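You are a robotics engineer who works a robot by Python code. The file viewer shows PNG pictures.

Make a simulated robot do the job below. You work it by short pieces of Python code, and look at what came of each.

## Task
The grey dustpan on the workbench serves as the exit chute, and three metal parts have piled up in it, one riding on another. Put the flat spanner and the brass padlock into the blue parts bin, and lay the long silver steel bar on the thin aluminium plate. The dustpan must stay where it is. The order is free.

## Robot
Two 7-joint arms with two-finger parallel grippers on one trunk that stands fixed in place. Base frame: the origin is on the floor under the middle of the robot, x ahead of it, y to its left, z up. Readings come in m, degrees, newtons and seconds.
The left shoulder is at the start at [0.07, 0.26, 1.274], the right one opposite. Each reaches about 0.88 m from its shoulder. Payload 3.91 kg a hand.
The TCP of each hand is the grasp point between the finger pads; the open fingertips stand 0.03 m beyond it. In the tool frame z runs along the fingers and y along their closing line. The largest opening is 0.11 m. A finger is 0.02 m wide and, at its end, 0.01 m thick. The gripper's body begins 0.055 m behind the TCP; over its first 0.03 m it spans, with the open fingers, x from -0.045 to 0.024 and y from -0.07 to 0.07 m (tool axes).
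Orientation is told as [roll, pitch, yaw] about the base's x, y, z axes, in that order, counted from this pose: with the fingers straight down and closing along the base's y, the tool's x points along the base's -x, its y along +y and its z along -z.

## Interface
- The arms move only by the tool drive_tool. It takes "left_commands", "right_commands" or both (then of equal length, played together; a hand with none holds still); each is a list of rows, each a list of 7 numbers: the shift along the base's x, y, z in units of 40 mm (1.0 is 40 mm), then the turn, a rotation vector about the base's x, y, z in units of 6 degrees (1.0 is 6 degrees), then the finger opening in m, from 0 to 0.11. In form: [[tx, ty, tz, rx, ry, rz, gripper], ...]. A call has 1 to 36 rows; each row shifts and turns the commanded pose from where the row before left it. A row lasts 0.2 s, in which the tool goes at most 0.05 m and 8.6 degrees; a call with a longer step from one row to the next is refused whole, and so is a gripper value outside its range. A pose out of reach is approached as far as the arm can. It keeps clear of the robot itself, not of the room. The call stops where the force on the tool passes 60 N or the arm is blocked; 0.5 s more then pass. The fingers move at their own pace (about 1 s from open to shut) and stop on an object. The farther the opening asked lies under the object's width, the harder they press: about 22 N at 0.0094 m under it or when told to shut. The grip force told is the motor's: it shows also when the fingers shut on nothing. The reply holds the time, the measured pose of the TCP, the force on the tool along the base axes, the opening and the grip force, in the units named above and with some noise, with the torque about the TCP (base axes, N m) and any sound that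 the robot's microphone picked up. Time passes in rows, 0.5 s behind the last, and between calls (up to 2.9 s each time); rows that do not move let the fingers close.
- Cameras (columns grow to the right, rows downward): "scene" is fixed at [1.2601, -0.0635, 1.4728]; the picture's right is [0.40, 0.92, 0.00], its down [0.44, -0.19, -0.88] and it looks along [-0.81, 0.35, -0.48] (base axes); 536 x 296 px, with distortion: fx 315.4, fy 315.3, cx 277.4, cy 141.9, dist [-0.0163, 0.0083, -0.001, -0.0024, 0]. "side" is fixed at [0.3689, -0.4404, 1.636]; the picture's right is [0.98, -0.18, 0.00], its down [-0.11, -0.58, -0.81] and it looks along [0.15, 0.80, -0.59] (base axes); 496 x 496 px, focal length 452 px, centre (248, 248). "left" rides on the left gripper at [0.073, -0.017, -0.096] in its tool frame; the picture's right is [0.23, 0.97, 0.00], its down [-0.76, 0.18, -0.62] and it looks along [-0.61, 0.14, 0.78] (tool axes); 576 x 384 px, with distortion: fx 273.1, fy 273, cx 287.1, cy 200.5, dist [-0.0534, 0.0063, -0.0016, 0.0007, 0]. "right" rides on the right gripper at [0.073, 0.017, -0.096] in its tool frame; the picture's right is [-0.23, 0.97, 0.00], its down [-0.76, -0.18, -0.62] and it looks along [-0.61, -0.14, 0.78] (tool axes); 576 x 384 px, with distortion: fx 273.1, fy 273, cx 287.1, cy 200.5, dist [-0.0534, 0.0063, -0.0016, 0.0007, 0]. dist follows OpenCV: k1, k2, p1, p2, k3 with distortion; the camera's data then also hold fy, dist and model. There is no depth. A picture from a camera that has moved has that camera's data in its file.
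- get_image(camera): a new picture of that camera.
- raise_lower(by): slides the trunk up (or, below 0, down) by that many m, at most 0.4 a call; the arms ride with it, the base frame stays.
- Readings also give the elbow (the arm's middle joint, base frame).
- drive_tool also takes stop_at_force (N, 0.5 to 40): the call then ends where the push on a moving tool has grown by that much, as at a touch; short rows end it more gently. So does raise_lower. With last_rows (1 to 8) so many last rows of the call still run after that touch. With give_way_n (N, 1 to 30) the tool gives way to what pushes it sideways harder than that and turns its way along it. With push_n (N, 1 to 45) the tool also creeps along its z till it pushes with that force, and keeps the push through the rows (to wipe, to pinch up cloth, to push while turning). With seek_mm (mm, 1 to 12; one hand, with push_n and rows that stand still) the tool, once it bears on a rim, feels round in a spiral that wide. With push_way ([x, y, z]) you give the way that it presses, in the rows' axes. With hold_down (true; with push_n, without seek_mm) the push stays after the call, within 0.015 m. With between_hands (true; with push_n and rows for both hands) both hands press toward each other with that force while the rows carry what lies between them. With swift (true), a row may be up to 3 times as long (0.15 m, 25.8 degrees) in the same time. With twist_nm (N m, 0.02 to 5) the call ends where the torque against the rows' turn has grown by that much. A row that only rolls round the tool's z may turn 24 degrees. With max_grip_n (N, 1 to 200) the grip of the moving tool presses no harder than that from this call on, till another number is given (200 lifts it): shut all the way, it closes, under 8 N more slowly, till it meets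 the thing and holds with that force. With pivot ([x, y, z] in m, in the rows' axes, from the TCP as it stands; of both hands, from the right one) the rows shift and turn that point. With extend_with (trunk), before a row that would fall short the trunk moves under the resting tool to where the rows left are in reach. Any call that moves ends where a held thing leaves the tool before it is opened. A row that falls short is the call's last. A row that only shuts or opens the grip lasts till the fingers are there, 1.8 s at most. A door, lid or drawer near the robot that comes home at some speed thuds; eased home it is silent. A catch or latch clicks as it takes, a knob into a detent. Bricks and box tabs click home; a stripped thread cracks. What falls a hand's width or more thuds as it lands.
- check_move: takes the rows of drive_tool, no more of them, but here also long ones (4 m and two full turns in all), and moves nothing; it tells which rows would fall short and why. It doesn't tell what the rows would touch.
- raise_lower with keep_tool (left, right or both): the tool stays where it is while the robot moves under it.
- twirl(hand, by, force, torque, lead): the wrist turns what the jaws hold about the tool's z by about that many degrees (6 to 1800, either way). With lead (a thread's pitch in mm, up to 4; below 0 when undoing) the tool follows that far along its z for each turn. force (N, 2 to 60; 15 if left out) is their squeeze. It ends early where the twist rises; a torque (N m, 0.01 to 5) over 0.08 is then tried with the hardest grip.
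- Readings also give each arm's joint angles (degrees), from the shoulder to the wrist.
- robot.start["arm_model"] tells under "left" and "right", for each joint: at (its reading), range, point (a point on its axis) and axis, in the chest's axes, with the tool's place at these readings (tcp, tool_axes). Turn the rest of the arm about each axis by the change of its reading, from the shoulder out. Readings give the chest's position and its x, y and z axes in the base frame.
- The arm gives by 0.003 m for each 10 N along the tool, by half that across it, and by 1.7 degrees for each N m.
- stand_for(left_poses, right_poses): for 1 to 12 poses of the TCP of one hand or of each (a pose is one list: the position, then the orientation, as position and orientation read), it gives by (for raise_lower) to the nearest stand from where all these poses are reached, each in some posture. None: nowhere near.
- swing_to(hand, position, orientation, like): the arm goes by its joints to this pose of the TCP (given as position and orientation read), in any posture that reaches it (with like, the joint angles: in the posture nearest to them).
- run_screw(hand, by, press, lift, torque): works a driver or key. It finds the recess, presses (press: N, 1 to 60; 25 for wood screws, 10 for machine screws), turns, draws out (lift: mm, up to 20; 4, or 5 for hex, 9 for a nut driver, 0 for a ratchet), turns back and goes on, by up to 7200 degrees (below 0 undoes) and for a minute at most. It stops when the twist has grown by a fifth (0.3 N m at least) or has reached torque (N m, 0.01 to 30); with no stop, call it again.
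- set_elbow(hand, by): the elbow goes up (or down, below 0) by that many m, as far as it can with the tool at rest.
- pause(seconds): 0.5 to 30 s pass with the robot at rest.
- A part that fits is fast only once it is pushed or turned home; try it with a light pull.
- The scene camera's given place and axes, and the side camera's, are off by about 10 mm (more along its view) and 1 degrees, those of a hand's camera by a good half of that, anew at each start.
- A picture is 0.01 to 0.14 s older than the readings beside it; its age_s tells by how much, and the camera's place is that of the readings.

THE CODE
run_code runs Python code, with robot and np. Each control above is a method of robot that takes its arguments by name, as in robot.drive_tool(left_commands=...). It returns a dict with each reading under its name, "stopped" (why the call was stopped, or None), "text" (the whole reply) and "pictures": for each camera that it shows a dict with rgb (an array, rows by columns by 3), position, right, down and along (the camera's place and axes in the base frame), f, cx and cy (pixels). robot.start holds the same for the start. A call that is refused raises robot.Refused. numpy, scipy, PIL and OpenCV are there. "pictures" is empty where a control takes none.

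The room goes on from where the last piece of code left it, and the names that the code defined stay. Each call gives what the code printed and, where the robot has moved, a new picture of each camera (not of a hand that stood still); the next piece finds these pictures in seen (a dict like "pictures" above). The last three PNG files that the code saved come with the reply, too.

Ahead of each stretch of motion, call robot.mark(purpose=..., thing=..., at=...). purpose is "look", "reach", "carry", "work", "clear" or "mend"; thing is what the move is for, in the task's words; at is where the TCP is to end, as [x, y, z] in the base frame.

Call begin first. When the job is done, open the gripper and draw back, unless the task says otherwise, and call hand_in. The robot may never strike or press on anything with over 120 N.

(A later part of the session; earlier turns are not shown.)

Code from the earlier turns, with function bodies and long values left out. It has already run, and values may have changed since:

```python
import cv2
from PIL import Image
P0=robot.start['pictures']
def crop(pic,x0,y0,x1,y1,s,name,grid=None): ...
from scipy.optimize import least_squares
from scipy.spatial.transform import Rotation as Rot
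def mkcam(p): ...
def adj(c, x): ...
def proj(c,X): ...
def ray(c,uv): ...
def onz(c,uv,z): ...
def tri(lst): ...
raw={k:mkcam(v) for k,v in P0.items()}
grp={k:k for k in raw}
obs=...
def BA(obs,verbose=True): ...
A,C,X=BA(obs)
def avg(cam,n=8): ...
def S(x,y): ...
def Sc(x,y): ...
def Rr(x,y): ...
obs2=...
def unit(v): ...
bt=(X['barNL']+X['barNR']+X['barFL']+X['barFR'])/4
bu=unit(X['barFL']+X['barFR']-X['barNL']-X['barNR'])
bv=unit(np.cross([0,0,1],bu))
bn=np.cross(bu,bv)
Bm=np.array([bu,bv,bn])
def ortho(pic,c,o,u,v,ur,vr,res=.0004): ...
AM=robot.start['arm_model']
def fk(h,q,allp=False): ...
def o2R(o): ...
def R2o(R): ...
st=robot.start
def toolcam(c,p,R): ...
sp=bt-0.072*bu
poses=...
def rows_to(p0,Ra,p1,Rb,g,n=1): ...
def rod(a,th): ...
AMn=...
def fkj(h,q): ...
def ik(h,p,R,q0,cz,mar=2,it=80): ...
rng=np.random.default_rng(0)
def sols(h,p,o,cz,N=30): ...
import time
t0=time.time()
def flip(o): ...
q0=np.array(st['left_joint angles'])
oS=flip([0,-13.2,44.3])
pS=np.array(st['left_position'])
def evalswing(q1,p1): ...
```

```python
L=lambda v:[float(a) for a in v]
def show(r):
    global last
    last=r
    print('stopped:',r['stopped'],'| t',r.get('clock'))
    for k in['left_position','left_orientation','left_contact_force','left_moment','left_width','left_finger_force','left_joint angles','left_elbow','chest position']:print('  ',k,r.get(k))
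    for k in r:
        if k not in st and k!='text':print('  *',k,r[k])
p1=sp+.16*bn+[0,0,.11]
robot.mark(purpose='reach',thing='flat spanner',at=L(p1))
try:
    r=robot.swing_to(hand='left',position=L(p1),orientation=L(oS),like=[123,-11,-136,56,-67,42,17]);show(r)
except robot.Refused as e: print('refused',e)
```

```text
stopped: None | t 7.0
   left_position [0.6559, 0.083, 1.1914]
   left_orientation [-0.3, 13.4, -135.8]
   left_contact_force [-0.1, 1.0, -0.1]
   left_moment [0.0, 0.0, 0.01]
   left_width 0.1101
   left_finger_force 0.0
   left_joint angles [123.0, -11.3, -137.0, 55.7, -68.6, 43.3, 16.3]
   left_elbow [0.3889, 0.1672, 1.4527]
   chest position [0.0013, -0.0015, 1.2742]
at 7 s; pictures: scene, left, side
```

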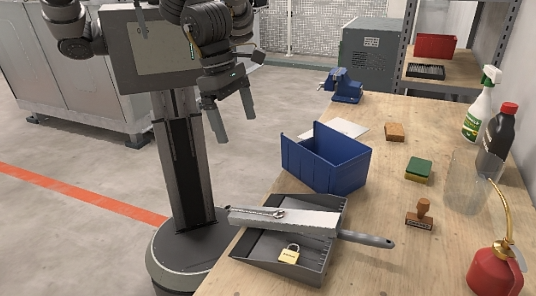

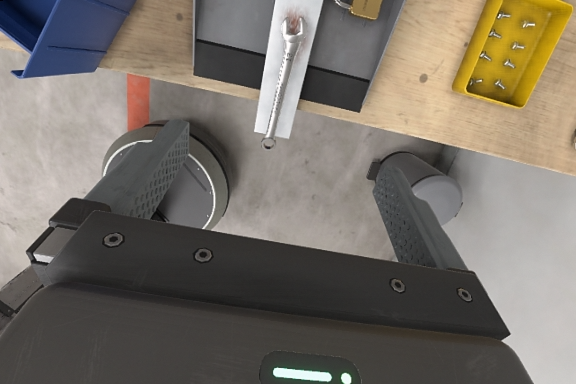

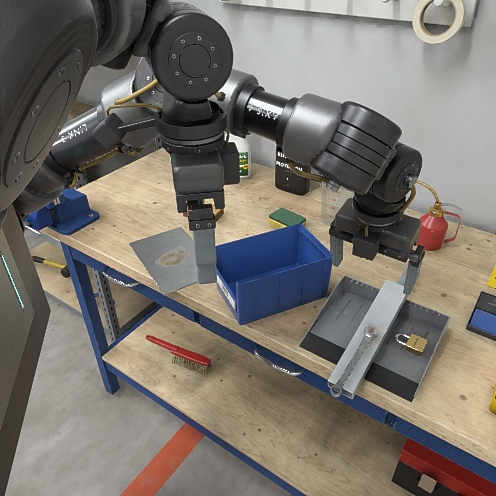

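```python
P1={k:avg(k,4) for k in['left','side','scene']};r1=last
raw['l1']=mkcam(P1['left']);grp['l1']='left'
c=adj(raw['l1'],A['left'])
for n in['lipL','lipR','barNL','barNR','ring','knot4','binFR','binFRb','knot3','jaw']:print(n,proj(c,X[n]))
crop(P1['left'],180,0,440,160,5,'a.png',10)
crop(P1['side'],315,190,435,300,8,'b.png',10)
crop(P1['scene'],125,0,285,155,7,'c.png',10)
Rn=o2R(r1['left_orientation']);pn=np.array(r1['left_position'])
for x in(.01,-.01):
  for y in(.055,-.055): print(x,y,proj(C['side'],pn+Rn@[x,y,.03]),proj(C['scene'],pn+Rn@[x,y,.03]))
print(toolcam(raw['l1'],pn,Rn))
```

```text
lipL [[196.3135  67.3953]]
lipR [[363.4341 106.3376]]
barNL [[257.2804 125.2087]]
barNR [[292.1245 132.8677]]
ring [[271.4913 139.3   ]]
knot4 [[428.327   72.7862]]
binFR [[17.7734 67.7109]]
binFRb [[94.1261 62.6027]]
knot3 [[181.6707   8.7584]]
jaw [[298.8111  20.3927]]
0.01 0.055 [[403.8534 280.6676]] [[228.8836 137.3941]]
0.01 -0.055 [[340.0145 256.1153]] [[253.8251 115.914 ]]
-0.01 0.055 [[398.8003 289.5864]] [[220.7955 137.6079]]
-0.01 -0.055 [[334.4493 264.0898]] [[246.4002 116.3681]]
{'R': array([[ 0.2294,  0.9733, -0.0023],
       [-0.7605,  0.1777, -0.6246],
       [-0.6075,  0.145 ,  0.781 ]]), 't': array([ 0.0721, -0.0171, -0.0965]), 'K': array([[273.1,   0. , 287.1],
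       [  0. , 273. , 200.5],
       [  0. ,   0. ,   1. ]]), 'd': array([-0.0534,  0.0063, -0.0016,  0.0007,  0.    ])}
at 7 s; pictures: a.png, b.png, c.png
```

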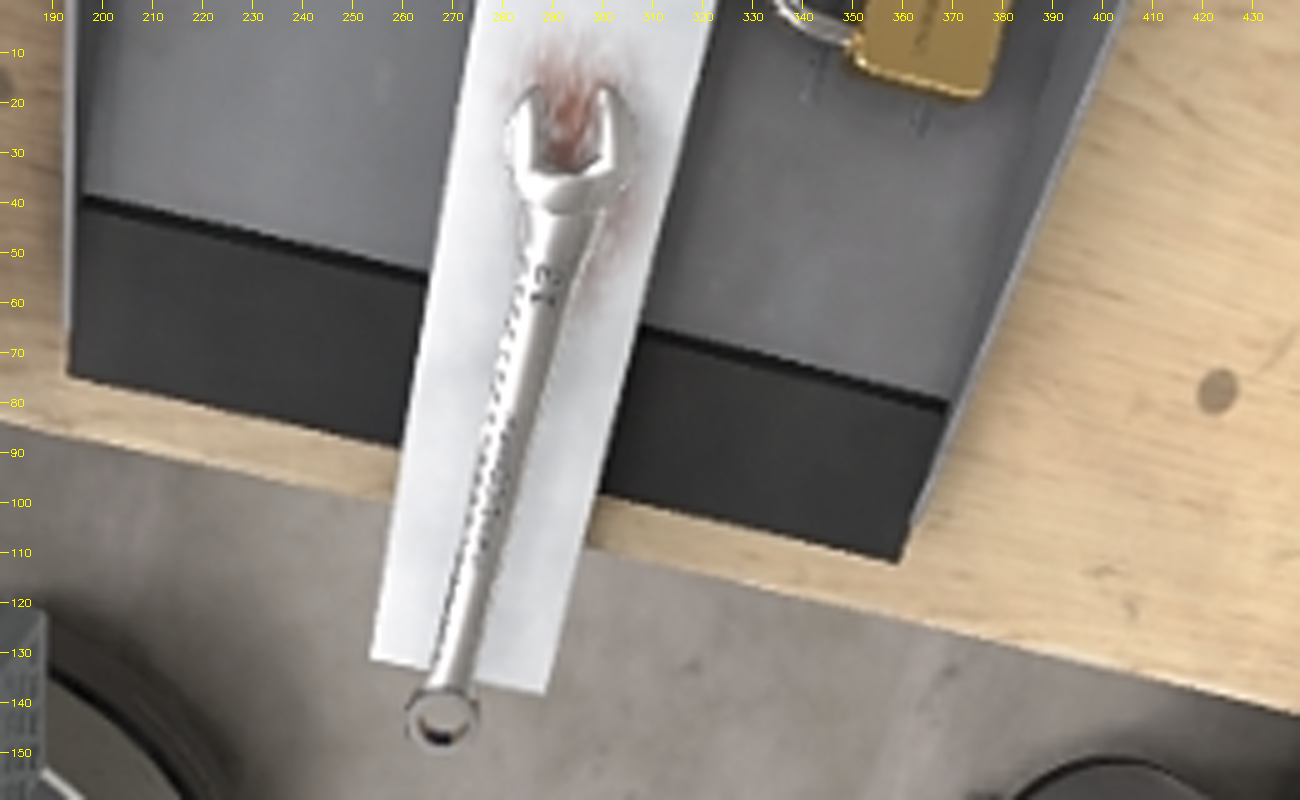

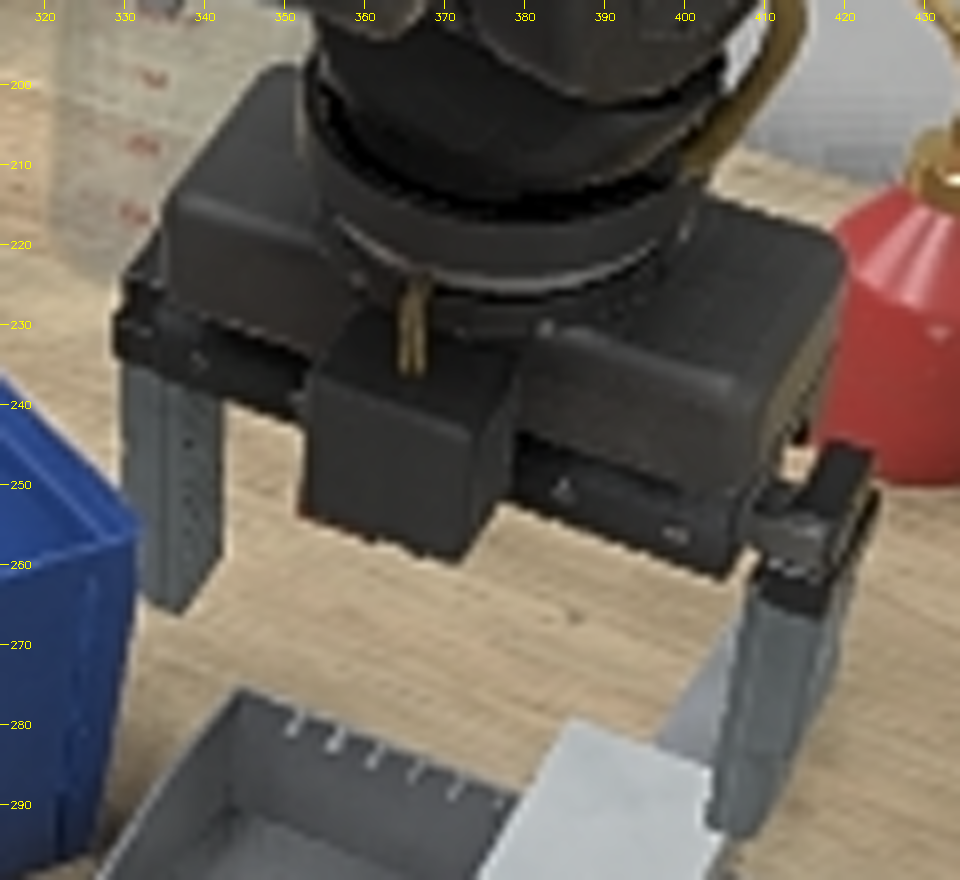

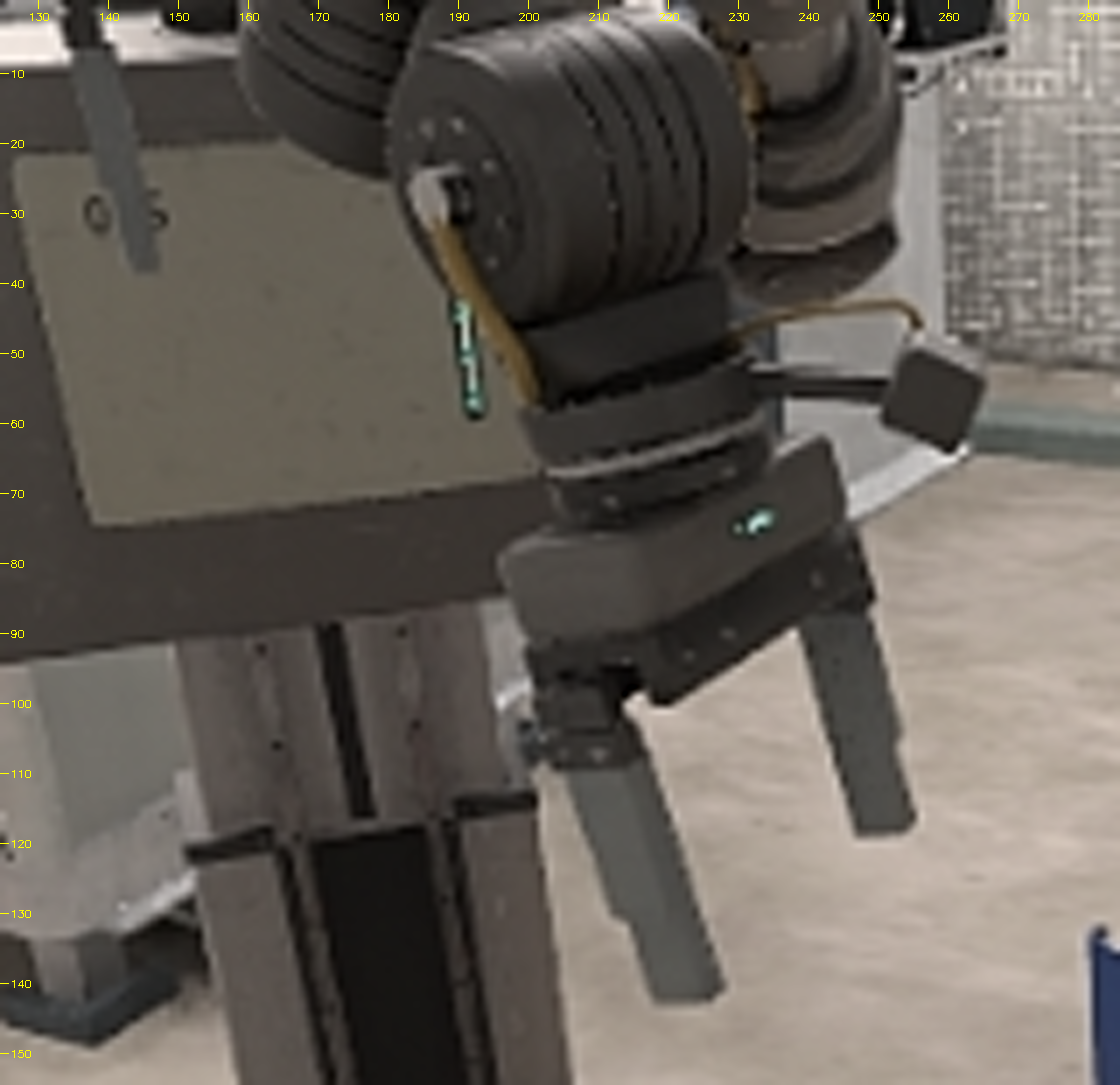

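```python
for n,uv in dict(lipL=(192.7,74.7),lipR=(359.5,112.5),barNL=(253.5,131.3),barNR=(288.7,138.3),ring=(267.9,142.7),knot4=(422.9,77.7)).items():obs[n]['l1']=uv
obs.update({k:v for k,v in obs2.items()})
def nomcam(h):
    s=1 if h=='left' else -1
    R=np.array([[.2275*s,.9738,0],[-.7607,.1777*s,-.6243],[-.608,.142*s,.7812]]);U,_,Vt=np.linalg.svd(R)
    return dict(R=U@Vt,t=np.array([.0727,-.017*s,-.0963]),K=raw['left']['K'],d=raw['left']['d'])
# views: hand views have a tool pose (mean of readings)
def tp(r,h='left'): return (np.array(r[h+'_position']),o2R(r[h+'_orientation']))
def tp_from_pic(p,h='left'):
    c=mkcam(p);n=nomcam(h);R=c['R'].T@n['R'];return (c['t']-R@n['t'],R)
print(tp_from_pic(P1['left'])[0],R2o(tp_from_pic(P1['left'])[1]),tp_from_pic(P0['left'])[0],R2o(tp_from_pic(P0['left'])[1]),tp_from_pic(P0['right'],'right')[0])
HV={'left':('left',tp(st)),'right':('right',tp(st,'right')),'l1':('left',tp(r1))}
tips=[('side','l1',(1,-.055),(342.6,258.5)),('side','l1',(-1,-.055),(337.1,266.4)),('side','l1',(-1,.055),(402.8,292.8)),
('scene','l1',(1,.055),(228.1,140.9)),('scene','l1',(1,-.055),(253.9,118.5)),('scene','l1',(-1,-.055),(246.9,118.9)),
('left','left',(1,-.055),(187.7,122)),('left','left',(-1,-.055),(187.5,154)),('left','left',(1,.055),(385.5,165)),('left','left',(-1,.055),(371.5,191)),
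('right','right',(1,.055),(389.3,134.3)),('right','right',(-1,.055),(389.5,166)),
('side','right',(-1,-.064),(215.9,281.9)),('side','right',(1,-.064),(197.5,283.1))]
def BA2(verbose=True):
    G=['scene','side','right','left'];N=list(obs);V=list(HV);nv=len(V)
    def un(x):
        A={g:x[6*i:6*i+6] for i,g in enumerate(G)};Cc={k:adj(raw[k],A[k]) for k in('scene','side')};T={}
        for i,v in enumerate(V):
            h,(p,R)=HV[v];d=x[24+6*i:30+6*i];R=Rot.from_rotvec(d[:3]).as_matrix()@R;p=p+d[3:];T[v]=(p,R)
            n=adj(nomcam(h),A[h]);Cc[v]=dict(R=n['R']@R.T,t=p+R@n['t'],K=n['K'],d=n['d'])
        return A,Cc,T,x[24+6*nv:26+6*nv],x[26+6*nv:].reshape(-1,3)
    C0=un(np.zeros(26+6*nv))[1]
    X0=np.array([tri([(C0[c],uv) for c,uv in obs[n].items()]) for n in N])
    def res(x):
        A,Cc,T,tw,Xs=un(x);r=list(tw/.001)
        for g in G:
            s=1 if g in('scene','side') else .55
            r+=list(A[g][:3]/np.radians(.7*s))+list(A[g][3:]/(np.array([.006,.006,.01])*s))
        r+=list(x[24:24+6*nv]/np.tile([.002]*3+[.0006]*3,nv))
        for n,Xi in zip(N,Xs):
            for c,uv in obs[n].items(): r+=list((proj(Cc[c],Xi)[0]-uv)/.5)
        for c,v,(sx,y),uv in tips: r+=list((proj(Cc[c],T[v][0]+T[v][1]@[sx*(.0095+tw[0]),y,.03+tw[1]])[0]-uv)/.7)
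        return np.array(r)
    s=least_squares(res,np.r_[np.zeros(26+6*nv),X0.ravel()],loss='soft_l1',f_scale=2,x_scale=.01)
    A,Cc,T,tw,Xs=un(s.x)
    if verbose:
        for g in G: print(g,np.degrees(A[g][:3]),A[g][3:])
        print(tw,s.x[24:24+6*nv].reshape(-1,6),np.round(s.fun[-2*len(tips):]*.7,1))
        for n,Xi in zip(N,Xs): print(n,Xi,max(round(float(np.linalg.norm(proj(Cc[c],Xi)[0]-uv)),1) for c,uv in obs[n].items()))
    return A,Cc,dict(zip(N,Xs))
A,C,X=BA2()
def barframe():
    global bt,bu,bv,bn,Bm
    bt=(X['barNL']+X['barNR']+X['barFL']+X['barFR'])/4
    bu=unit(X['barFL']+X['barFR']-X['barNL']-X['barNR']);bv=unit(np.cross([0,0,1],bu));bn=np.cross(bu,bv)
    Bm=np.array([bu,bv,bn]);print(bt,np.degrees(np.arctan2(bu[1],bu[0])),np.degrees(np.arcsin(bu[2])))
    for n in['barNL','barNR','barFL','barFR','barNRb','barNLb','ring','jaw']:print(n,Bm@(X[n]-bt))
barframe()
Image.fromarray(ortho(P1['left'],C['l1'],bt+.004*bn,bu,bv,(-.18,.04),(-.03,.03),.0002)).save('a.png')
```

```text
[0.6557 0.0824 1.1915] [  -0.1408   13.413  -135.6855] [0.4439 0.4502 1.3439] [-0.0165  0.0567 -0.0936] [0.3878 0.0013 1.345 ]
scene [0.7615 1.1141 0.0359] [-0.002  -0.0004  0.0098]
side [ 0.2474  0.4306 -0.0439] [-0.0051  0.0027  0.0113]
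right [-0.3846 -0.3236 -0.2138] [-0.0025 -0.0026 -0.0084]
left [0.1752 0.5847 0.4172] [ 0.0017  0.0021 -0.0076]
[ 0.0002 -0.0001] [[-0.0017 -0.0008  0.0003 -0.     -0.0001  0.0003]
 [ 0.0011  0.0001  0.0002  0.0004  0.0003  0.0001]
 [ 0.     -0.0004 -0.0005 -0.0003 -0.0001 -0.0003]] [ 0.7  0.1  0.8 -0.1 -0.3 -0.8  0.5 -0.4 -0.1  0.  -0.3  0.1  0.2 -0.1  0.1  0.1 -0.1 -0.2 -0.1  0.2 -0.2  0.2 -0.2 -0.3 -0.4 -0.6 -0.2  0.4]
lipL [0.5826 0.1875 0.9   ] 0.5
lipR [0.7519 0.0173 0.8998] 0.6
backL [0.7337 0.3388 0.9454] 0.3
backR [0.9038 0.1678 0.9467] 0.4
hole [0.8985 0.3327 0.9579] 0.3
barNL [0.6093 0.0807 0.9146] 0.4
barNR [0.6455 0.0449 0.916 ] 0.4
barFL [0.8018 0.2721 0.978 ] 0.4
barFR [0.8383 0.2368 0.9773] 0.7
barNRb [0.6493 0.0474 0.8934] 0.5
barNLb [0.6138 0.0848 0.891 ] 0.1
ring [0.6164 0.0547 0.919 ] 1.4
binFR [0.4681 0.2656 1.0233] 1.5
binFL [0.4318 0.404  1.0234] 0.7
binBR [0.6917 0.3217 1.0229] 0.2
binBL [0.6547 0.4631 1.0239] 0.4
binFRb [0.4726 0.2686 0.901 ] 0.5
nut1 [0.5156 0.3822 0.9093] 0.0
nut2 [0.5615 0.3631 0.9098] 0.0
plA [0.219  0.6309 0.9046] 0.5
plB [0.3648 0.6902 0.9016] 0.2
plD [0.3069 0.3988 0.9037] 0.1
knot1 [0.9658 0.2805 0.8985] 0.4
knot2 [0.6513 0.2961 0.8995] 0.0
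knot3 [0.6115 0.25   0.9006] 0.1
knot4 [0.8512 0.0095 0.8991] 0.4
lockC [0.8185 0.1377 0.9178] 0.1
lock_sf [0.8206 0.1625 0.9173] 0.3
lock_bf [0.8449 0.1398 0.9188] 0.1
lock_bn [0.8177 0.1119 0.918 ] 0.3
lock_sn [0.7936 0.1358 0.9161] 0.5
shackle [0.7884 0.1652 0.912 ] 0.3
jaw [0.7216 0.1556 0.9505] 0.3
[0.7237 0.1587 0.9465] 44.853614691505896 12.918580882649609
barNL [-0.1398  0.0255 -0.0007]
barNR [-0.139  -0.0255  0.0007]
barFL [0.139  0.0254 0.0004]
barFR [ 0.1398 -0.0254 -0.0004]
barNRb [-0.1398 -0.0264 -0.0224]
barNLb [-0.1392  0.0251 -0.025 ]
ring [-0.1517  0.002   0.0066]
jaw [-0.0026 -0.0007  0.0048]
at 7 s; pictures: a.png
```

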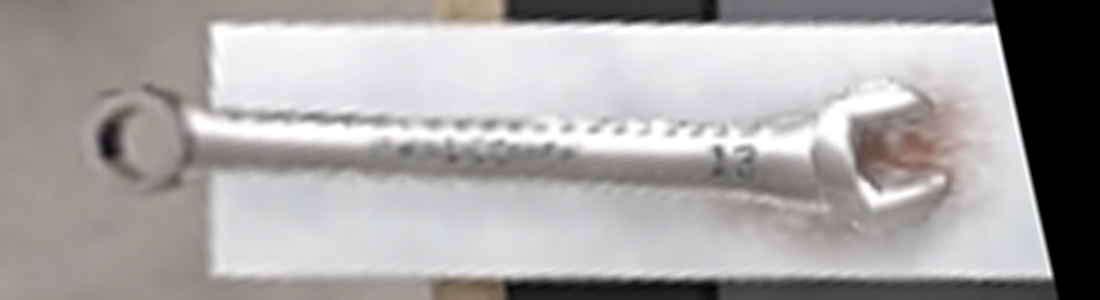

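```python
from scipy.interpolate import PchipInterpolator,CubicSpline
from scipy.ndimage import gaussian_filter1d
def cur(n=4):
    ts=[tp_from_pic(robot.get_image(camera='left')['pictures']['left']) for i in range(n)]+[tp(last)]
    return np.mean([t[0] for t in ts],0),Rot.from_matrix([t[1] for t in ts]).mean().as_matrix()
def path(p0,Ra,g0,wps,v=.035,w=7,smooth=.06,ramp=3):
    # wps: (position, rotation, opening); corners are rounded, the pace eases in and out
    Ps=[np.array(p0)]+[np.array(a[0],float) for a in wps];Rs=[Ra]+[a[1] for a in wps];Gs=[g0]+[a[2] for a in wps]
    T=[0]
    for i in range(len(wps)):T.append(T[-1]+max(np.linalg.norm(Ps[i+1]-Ps[i])/v,np.degrees(Rot.from_matrix(Rs[i+1]@Rs[i].T).magnitude())/w,1e-3))
    Q=Rot.from_matrix(Rs).as_quat()
    for i in range(1,len(Q)):
        if Q[i]@Q[i-1]<0:Q[i]*=-1
    D=np.c_[Ps,Q,Gs];M=401;t=np.linspace(0,T[-1],M);Y=np.array([np.interp(t,T,D[:,j]) for j in range(8)]).T
    Yp=np.vstack([2*Y[0]-Y[:0:-1],Y,2*Y[-1]-Y[-2::-1]]);Y=gaussian_filter1d(Yp,smooth*M,axis=0)[M-1:2*M-1]
    n=int(np.ceil(T[-1]+ramp-1));k=np.arange(n);sv=np.minimum(1,np.minimum(k+.7,n-k-.3)/ramp)
    while sv.sum()<T[-1]:
        n+=1;k=np.arange(n);sv=np.minimum(1,np.minimum(k+.7,n-k-.3)/ramp)
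    s=np.r_[0,np.cumsum(sv)]/sv.sum()*T[-1];Z=np.array([np.interp(s,t,Y[:,j]) for j in range(8)]).T
    Rz=Rot.from_quat(Z[:,3:7])
    rows=[L(np.r_[(Z[i+1,:3]-Z[i,:3])/.04,np.degrees((Rz[i+1]*Rz[i].inv()).as_rotvec())/6,np.clip(round(Z[i+1,7],4),0,.11)]) for i in range(n)]
    return rows,Z[:,:3],Rz
def barR(dy=0):
    u=Rot.from_rotvec(bn*np.radians(dy)).apply(bu);return np.array([u,np.cross(-bn,u),-bn]).T
sp=bt-.072*bu;RS=barR(-1.8);print(R2o(RS))
robot.mark(purpose='reach',thing='flat spanner',at=L(sp+.0305*bn))
show(robot.raise_lower(by=-.10))
p,R=cur()
rows,Z,_=path(p,R,.11,[(sp+.09*bn,RS,.03),(sp+.05*bn,RS,.03)],v=.02)
ck=robot.check_move(left_commands=rows);print(ck['text'],len(rows))
if 'short' not in ck['text']: show(robot.drive_tool(left_commands=rows))
```

```text
[  -0.4128   12.9121 -136.9931]
stopped: None | t 8.8
   left_position [0.655, 0.0817, 1.0933]
   left_orientation [-0.2, 13.4, -135.8]
   left_contact_force [1.2, -0.8, -0.4]
   left_moment [-0.01, -0.03, 0.01]
   left_width 0.1101
   left_finger_force 0.0
   left_joint angles [123.0, -11.1, -136.6, 55.6, -69.1, 43.1, 16.0]
   left_elbow [0.39, 0.1686, 1.3576]
   chest position [-0.0011, 0.0007, 1.175]
every row is in reach 9
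stopped: None | t 11.0
   left_position [0.6664, 0.1025, 0.9776]
   left_orientation [0.0, 12.5, -136.9]
   left_contact_force [-0.4, -0.4, 0.8]
   left_moment [-0.01, -0.01, 0.0]
   left_width 0.0298
   left_finger_force 0.1
   left_joint angles [110.0, -5.7, -129.8, 57.2, -68.4, 26.8, 15.6]
   left_elbow [0.4268, 0.1971, 1.2838]
   chest position [0.0007, -0.0, 1.175]
  * left joints allow a turn about the tool's z of [200.0, -160.0]
at 11 s; pictures: scene, right, left, side
```

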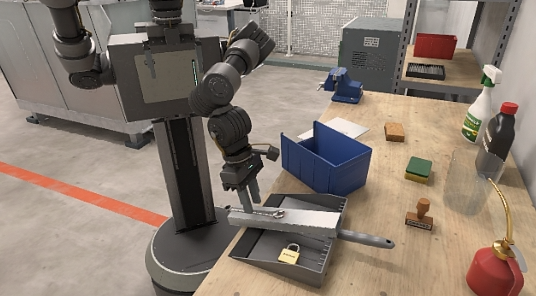

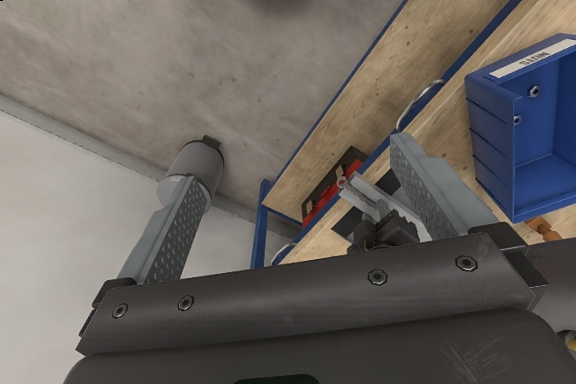

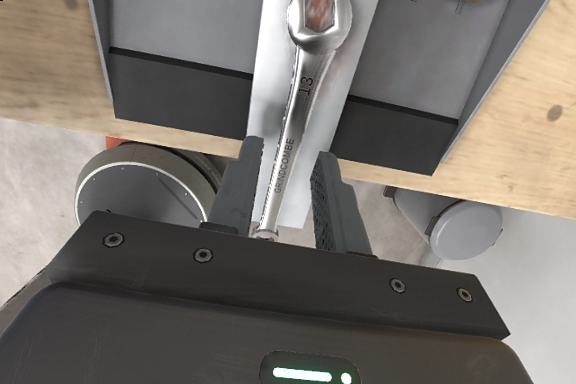

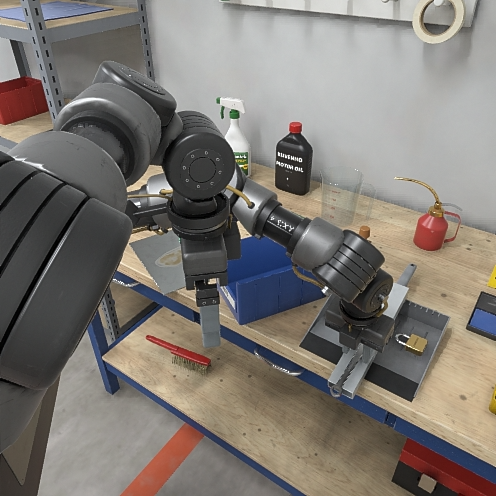

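```python
def handcam(p,R,h='left'):
    n=adj(nomcam(h),A[h]);return dict(R=n['R']@R.T,t=p+R@n['t'],K=n['K'],d=n['d'])
P2=avg('left',4);p,R=cur();T2=(p,R);c=handcam(p,R)
print(p,R2o(R),tp_from_pic(P2)[0],R2o(tp_from_pic(P2)[1]))
for n in['lipL','lipR','barNR','knot4']:print(n,proj(c,X[n]))
print('tip in bar frame',Bm@(p+R@[0,0,.03]-bt))
im=ortho(P2,c,bt+.003*bn,bu,bv,(-.18,.04),(-.035,.035),.0002);cv2.line(im,(0,175),(1100,175),(255,0,0),1);cv2.line(im,(540,0),(540,350),(255,0,0),1)
im2=ortho(P2,c,bt,bu,bv,(-.18,.04),(-.035,.035),.0002)
for y in(50,300):cv2.line(im2,(0,y),(1100,y),(255,0,0),1)
Image.fromarray(np.vstack([im,im2])).save('a.png')
crop(P2,90,0,576,250,3,'b.png',20)
```

```text
[0.6683 0.1008 0.9776] [  -0.0334   12.5746 -136.8755] [0.6688 0.1004 0.9776] [  -0.0417   12.5932 -136.8694]
lipL [[110.3531 115.7333]]
lipR [[429.6573 174.2242]]
barNR [[299.5872 227.4265]]
knot4 [[553.0527 111.8069]]
tip in bar frame [-0.0713 -0.0021  0.0182]
at 11 s; pictures: a.png, b.png
```

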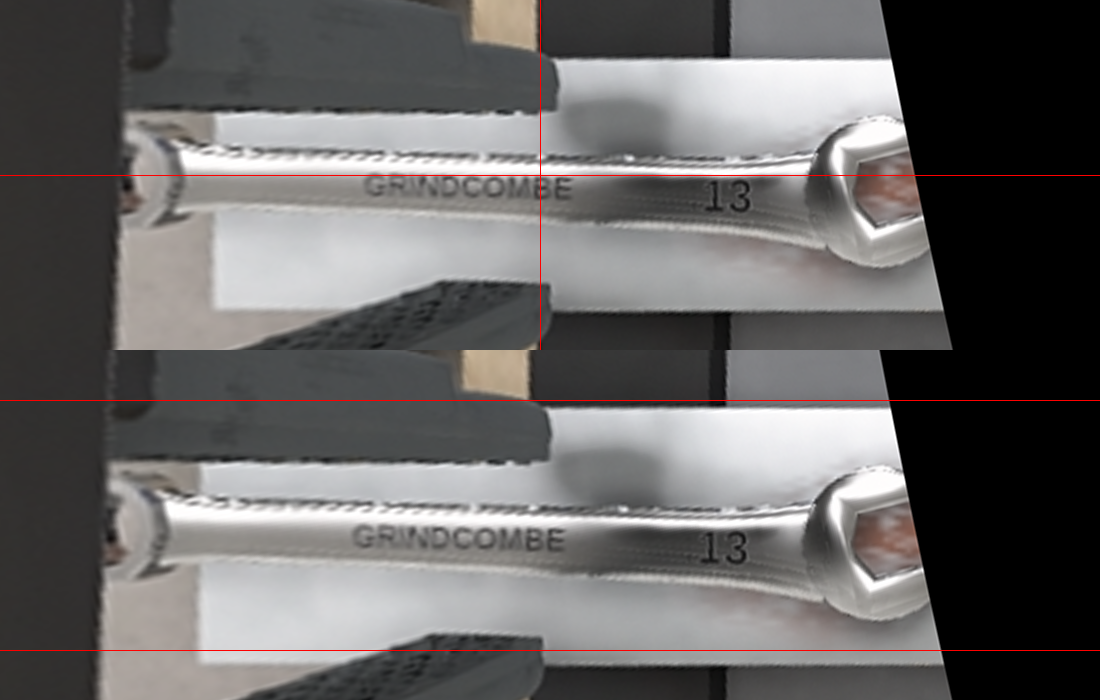

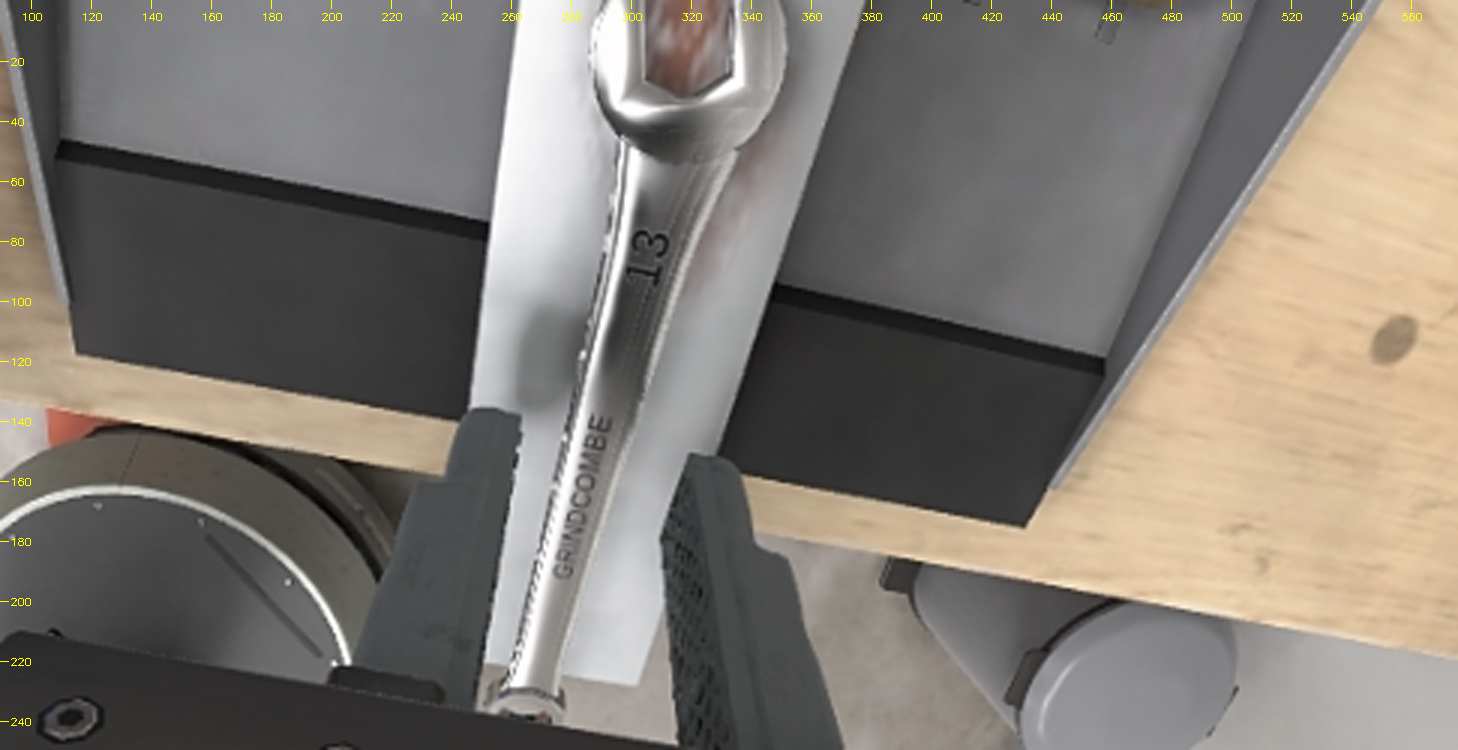

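```python
def line(d,steps,g): return [L(np.r_[unit(d)*s/.04,0,0,0,g]) for s in steps]
robot.mark(purpose='reach',thing='flat spanner',at=L(p-.0182*bn))
show(robot.drive_tool(left_commands=line(-bn,[.004,.005,.004,.002,.0015]+[.001]*6,.03),stop_at_force=2.5))
p,R=cur();print('tip in bar frame',Bm@(p+R@[0,0,.03]-bt))
```

```text
stopped: stopped in row 7 (left hand): the force on the tool changed by as much as was asked; the commanded pose now lies on the row's line, as far along as the tool got | t 12.8
   left_position [0.669, 0.1032, 0.9622]
   left_orientation [0.0, 12.6, -136.9]
   left_contact_force [-0.4, 1.1, 1.0]
   left_moment [0.0, 0.03, 0.02]
   left_width 0.0299
   left_finger_force 0.0
   left_joint angles [108.4, -5.5, -130.0, 57.0, -67.4, 25.4, 15.8]
   left_elbow [0.4334, 0.1987, 1.2744]
   chest position [0.0003, -0.0001, 1.1749]
  * left joints allow a turn about the tool's z of [200.0, -170.0]
  * stopped in row 7 (left hand) the force on the tool changed by as much as was asked; the commanded pose now lies on the row's line, as far along as the tool got
tip in bar frame [-0.0722 -0.0008  0.0022]
at 13 s; pictures: scene, left, side
```

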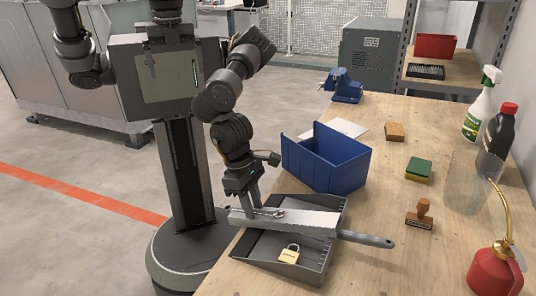

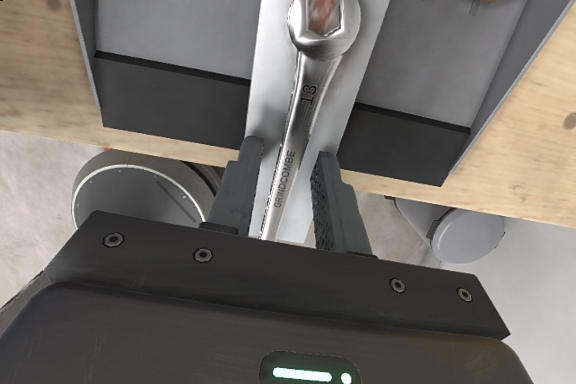

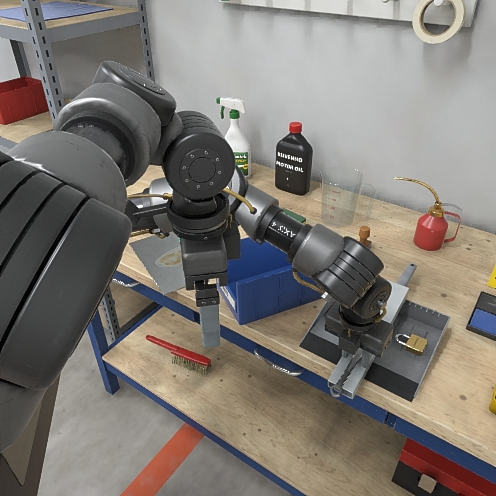

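```python
P3=avg('left',4);p,R=cur();T3=(p,R);c=handcam(p,R)
print('tip in bar frame',Bm@(p+R@[0,0,.03]-bt))
crop(P3,225,105,355,215,8,'a.png',10)
crop(avg('scene',4),220,180,300,235,12,'b.png',10)
im2=ortho(P3,c,bt,bu,bv,(-.18,.04),(-.035,.035),.0002)
for y in(50,300):cv2.line(im2,(0,y),(1100,y),(255,0,0),1)
Image.fromarray(im2).save('c.png')
def edgew(pic,c,h,u0=-.045,u1=-.025):
    im=ortho(pic,c,bt+h*bn,bu,bv,(u0,u1),(-.035,.035),.0001).astype(float).mean((1,2));g=np.gradient(gaussian_filter1d(im,3))
    a=np.argmax(g[:200]);b=500+np.argmin(g[500:]);return round(.035-a*.0001,4),round(.035-b*.0001,4)
for h in(0,.001,.002,.003):print(h,edgew(P1['left'],C['l1'],h),edgew(P2,handcam(*T2),h),edgew(P3,c,h))
```

```text
tip in bar frame [-0.0722 -0.0008  0.0022]
0 (np.float64(0.0254), np.float64(-0.0261)) (np.float64(0.0235), np.float64(-0.0279)) (np.float64(0.0244), np.float64(-0.0269))
0.001 (np.float64(0.0254), np.float64(-0.026)) (np.float64(0.0234), np.float64(-0.0277)) (np.float64(0.0244), np.float64(-0.0266))
0.002 (np.float64(0.0253), np.float64(-0.0259)) (np.float64(0.0233), np.float64(-0.0274)) (np.float64(0.0243), np.float64(-0.0263))
0.003 (np.float64(0.0253), np.float64(-0.0258)) (np.float64(0.0233), np.float64(-0.0271)) (np.float64(0.0242), np.float64(-0.026))
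at 13 s; pictures: a.png, b.png, c.png
```

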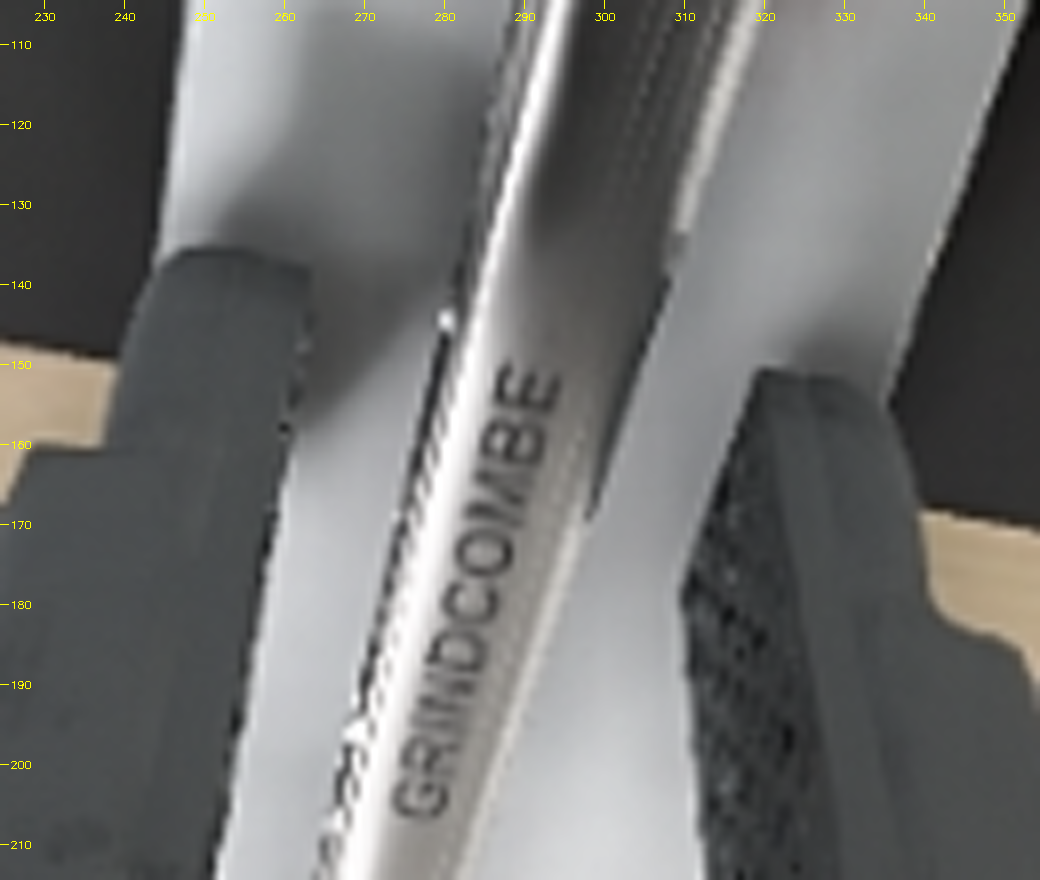

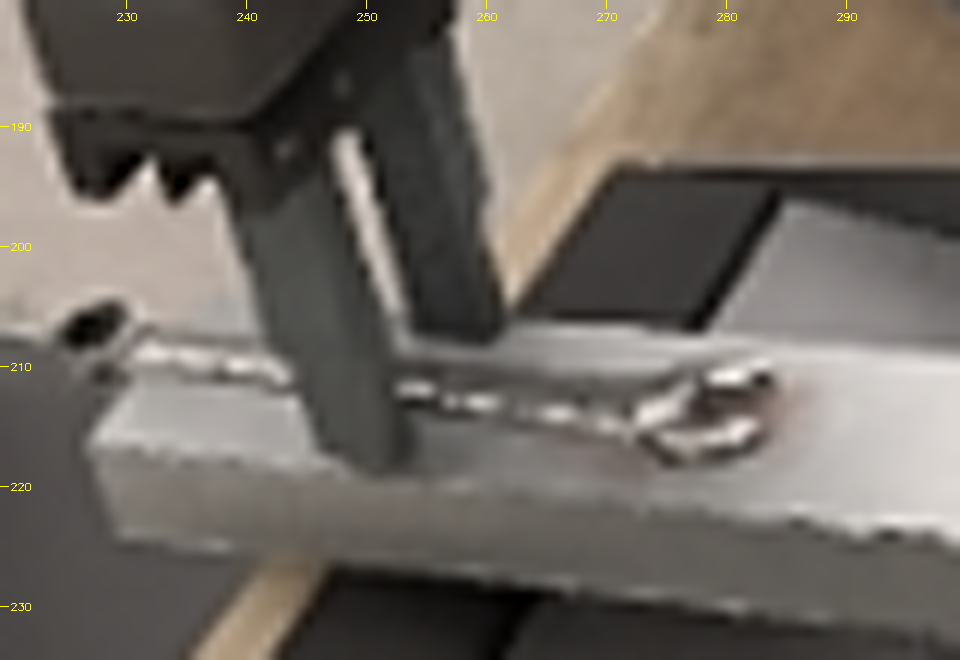

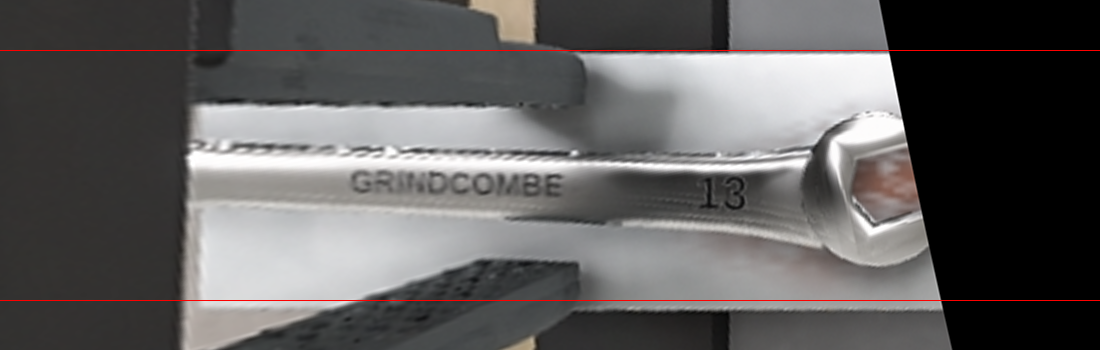

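```python
robot.mark(purpose='reach',thing='flat spanner',at=L(p))
show(robot.drive_tool(left_commands=[[0,0,0,0,0,0,0.0]]))
crop(avg('left',2),200,0,380,250,4,'a.png',20)
binc=(X['binFR']+X['binFL']+X['binBR']+X['binBL'])/4;e1=unit(X['binBR']+X['binBL']-X['binFR']-X['binFL']);e1[2]=0;e2=np.cross([0,0,1],e1);byaw=np.degrees(np.arctan2(e1[1],e1[0]));print(binc,byaw)
X['nut3']=onz(C['left'],(220.7,116.3),.9095)
for n in['nut1','nut2','nut3','binFR','binFL','binBR','binBL','binFRb']:print(n,(X[n]-binc)@e1,(X[n]-binc)@e2)
for uv,z in[((210,146.5),.903),((266,145),.903),((190,45),.903),((197,172),1.02),((267,171.5),1.02)]:
    q=onz(C['left'],uv,z)-binc;print(uv,q@e1,q@e2)
```

```text
stopped: None | t 13.3
   left_position [0.6691, 0.1032, 0.9622]
   left_orientation [0.0, 12.5, -136.9]
   left_contact_force [-0.5, 0.7, 1.3]
   left_moment [-0.02, -0.01, 0.01]
   left_width 0.0133
   left_finger_force 22.2
   left_joint angles [108.4, -5.5, -130.0, 57.0, -67.4, 25.5, 15.8]
   left_elbow [0.4318, 0.2016, 1.2732]
   chest position [0.0003, -0.0001, 1.1749]
  * left_mean force [-0.33, -0.2, 0.43]
  * right_mean force [-0.11, 0.12, 0.02]
  * left joints allow a turn about the tool's z of [200.0, -170.0]
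[0.5616 0.3636 1.0234] 14.454225814050757
nut1 -0.03988871774602045 0.029453343281528564
nut2 -0.00016997749311751183 -0.0004365678221404802
nut3 0.039221877654689624 -0.030448366690804283
binFR -0.11496696963929809 -0.07154987686752216
binFL -0.11552573166947196 0.07154987686752218
binBR 0.11552022475773496 -0.07309241597076852
binBL 0.11497247655103503 0.07309241597076864
binFRb -0.10987829710625682 -0.06974202492002858
(210, 146.5) 0.11028653935233128 -0.06811903629436705
(266, 145) 0.10909630034354356 0.056954526634605936
(190, 45) -0.0916983084629704 -0.06564476350902979
(197, 172) 0.10213549785194886 -0.0632282894508733
(267, 171.5) 0.10317563421469242 0.06801552311109393
at 13 s; pictures: scene, left, side, a.png
```

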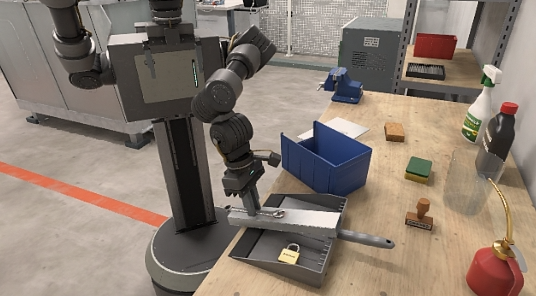

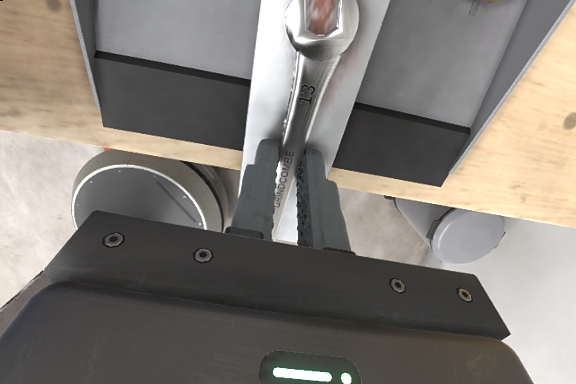

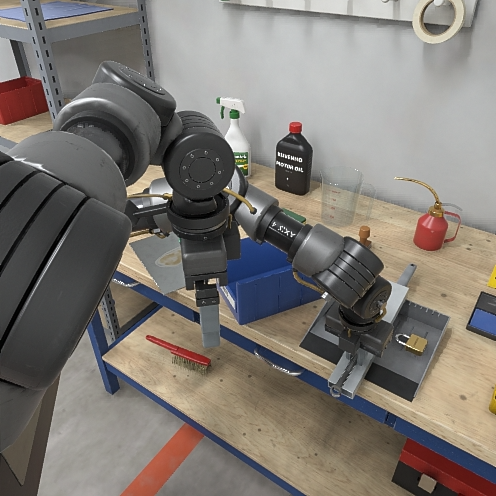

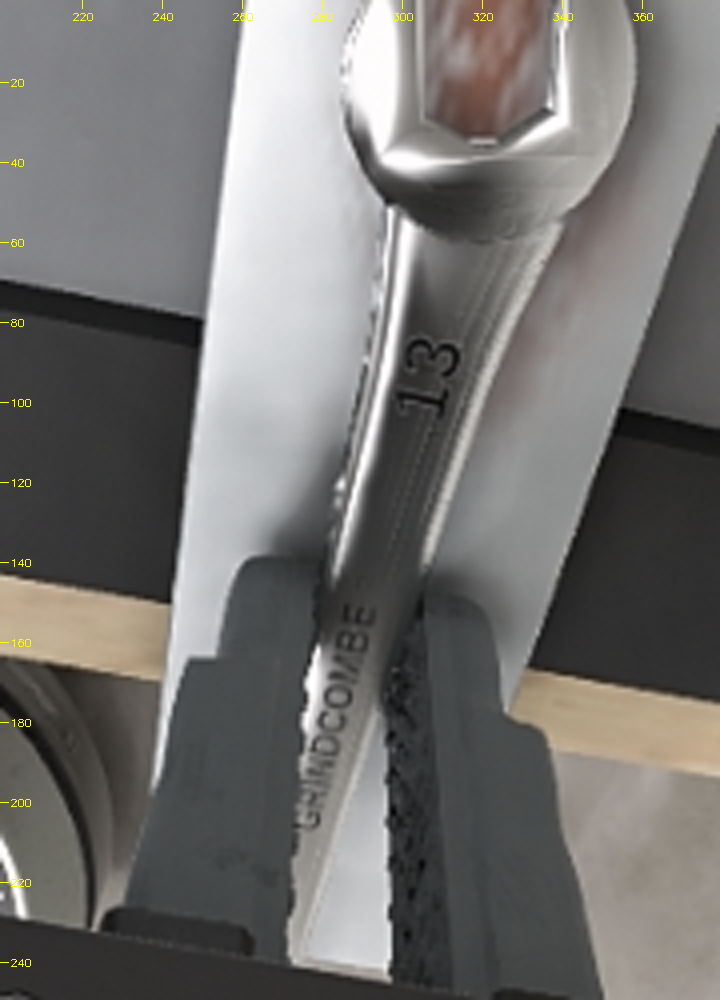

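```python
def go(wps,g0=None,dry=False,pk={},**kw):
    p,R=cur();rows,Z,Rz=path(p,R,wps[0][2] if g0 is None else g0,wps,**pk)
    ck=robot.check_move(left_commands=rows);print(len(rows),ck['text'])
    if dry: print(Z);return
    if 'short' not in ck['text']: show(robot.drive_tool(left_commands=rows,**kw))
RB=o2R([0,0,byaw-180]);pb=np.r_[binc[:2],1.075]
p,R=cur()
robot.mark(purpose='carry',thing='flat spanner',at=L(pb))
go([(p+.06*bn,R,0),([.64,.14,1.115],o2R([0,7,-148]),0),(np.r_[binc[:2]+[.005,-.015],1.115],RB,0),(pb,RB,0)],pk=dict(v=.03))
```

```text
17 every row is in reach
stopped: None | t 17.3
   left_position [0.5623, 0.3639, 1.0745]
   left_orientation [-0.1, 0.0, -165.7]
   left_contact_force [0.3, -0.2, -1.4]
   left_moment [0.02, 0.0, 0.03]
   left_width 0.0131
   left_finger_force 21.9
   left_joint angles [131.9, 32.6, -137.2, 88.7, -69.6, 34.7, -27.9]
   left_elbow [0.3305, 0.4475, 1.3768]
   chest position [0.0005, 0.0002, 1.1748]
  * left joints allow a turn about the tool's z of [140.0, -200.0]
at 17 s; pictures: scene, left, side
```

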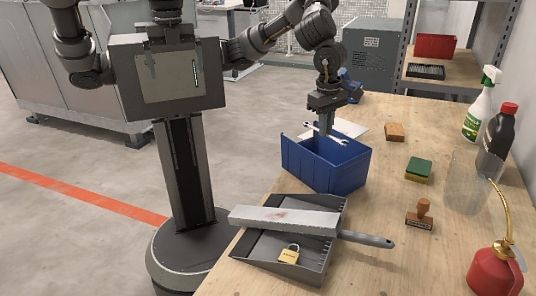

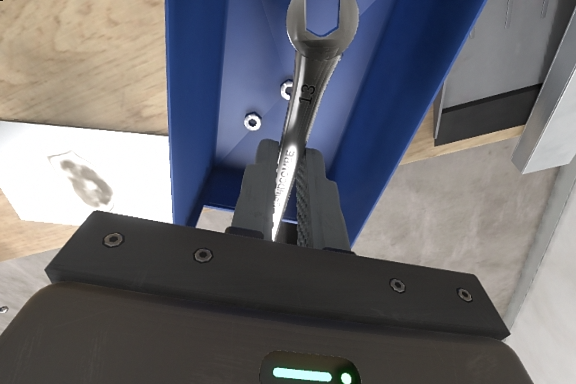

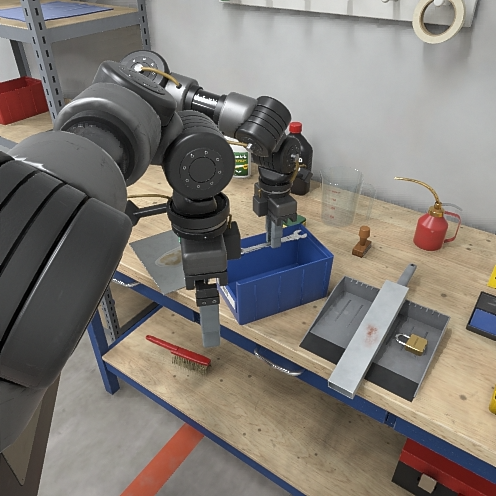

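```python
P4=avg('left',4);p,R=cur();T4=(p,R);c=handcam(p,R)
im=ortho(P4,c,np.r_[p[:2],1.0235],e1,e2,(-.14,.08),(-.1,.1),.00025)
for v in(-.053,.053):cv2.line(im,(0,int((.1-v)/.00025)),(880,int((.1-v)/.00025)),(255,0,0),1)
Image.fromarray(im).save('a.png')
for n in['nut1','nut2','lipL','barNL','plA','plD']:print(n,proj(c,X[n]))
crop(P4,0,0,576,260,2.5,'b.png',20)
```

```text
nut1 [[252.377  120.2434]]
nut2 [[289.4986  88.5913]]
lipL [[435.6469 144.568 ]]
barNL [[522.2682 171.7735]]
plA [[ 19.5864 218.7246]]
plD [[187.0271 235.621 ]]
at 17 s; pictures: a.png, b.png
```

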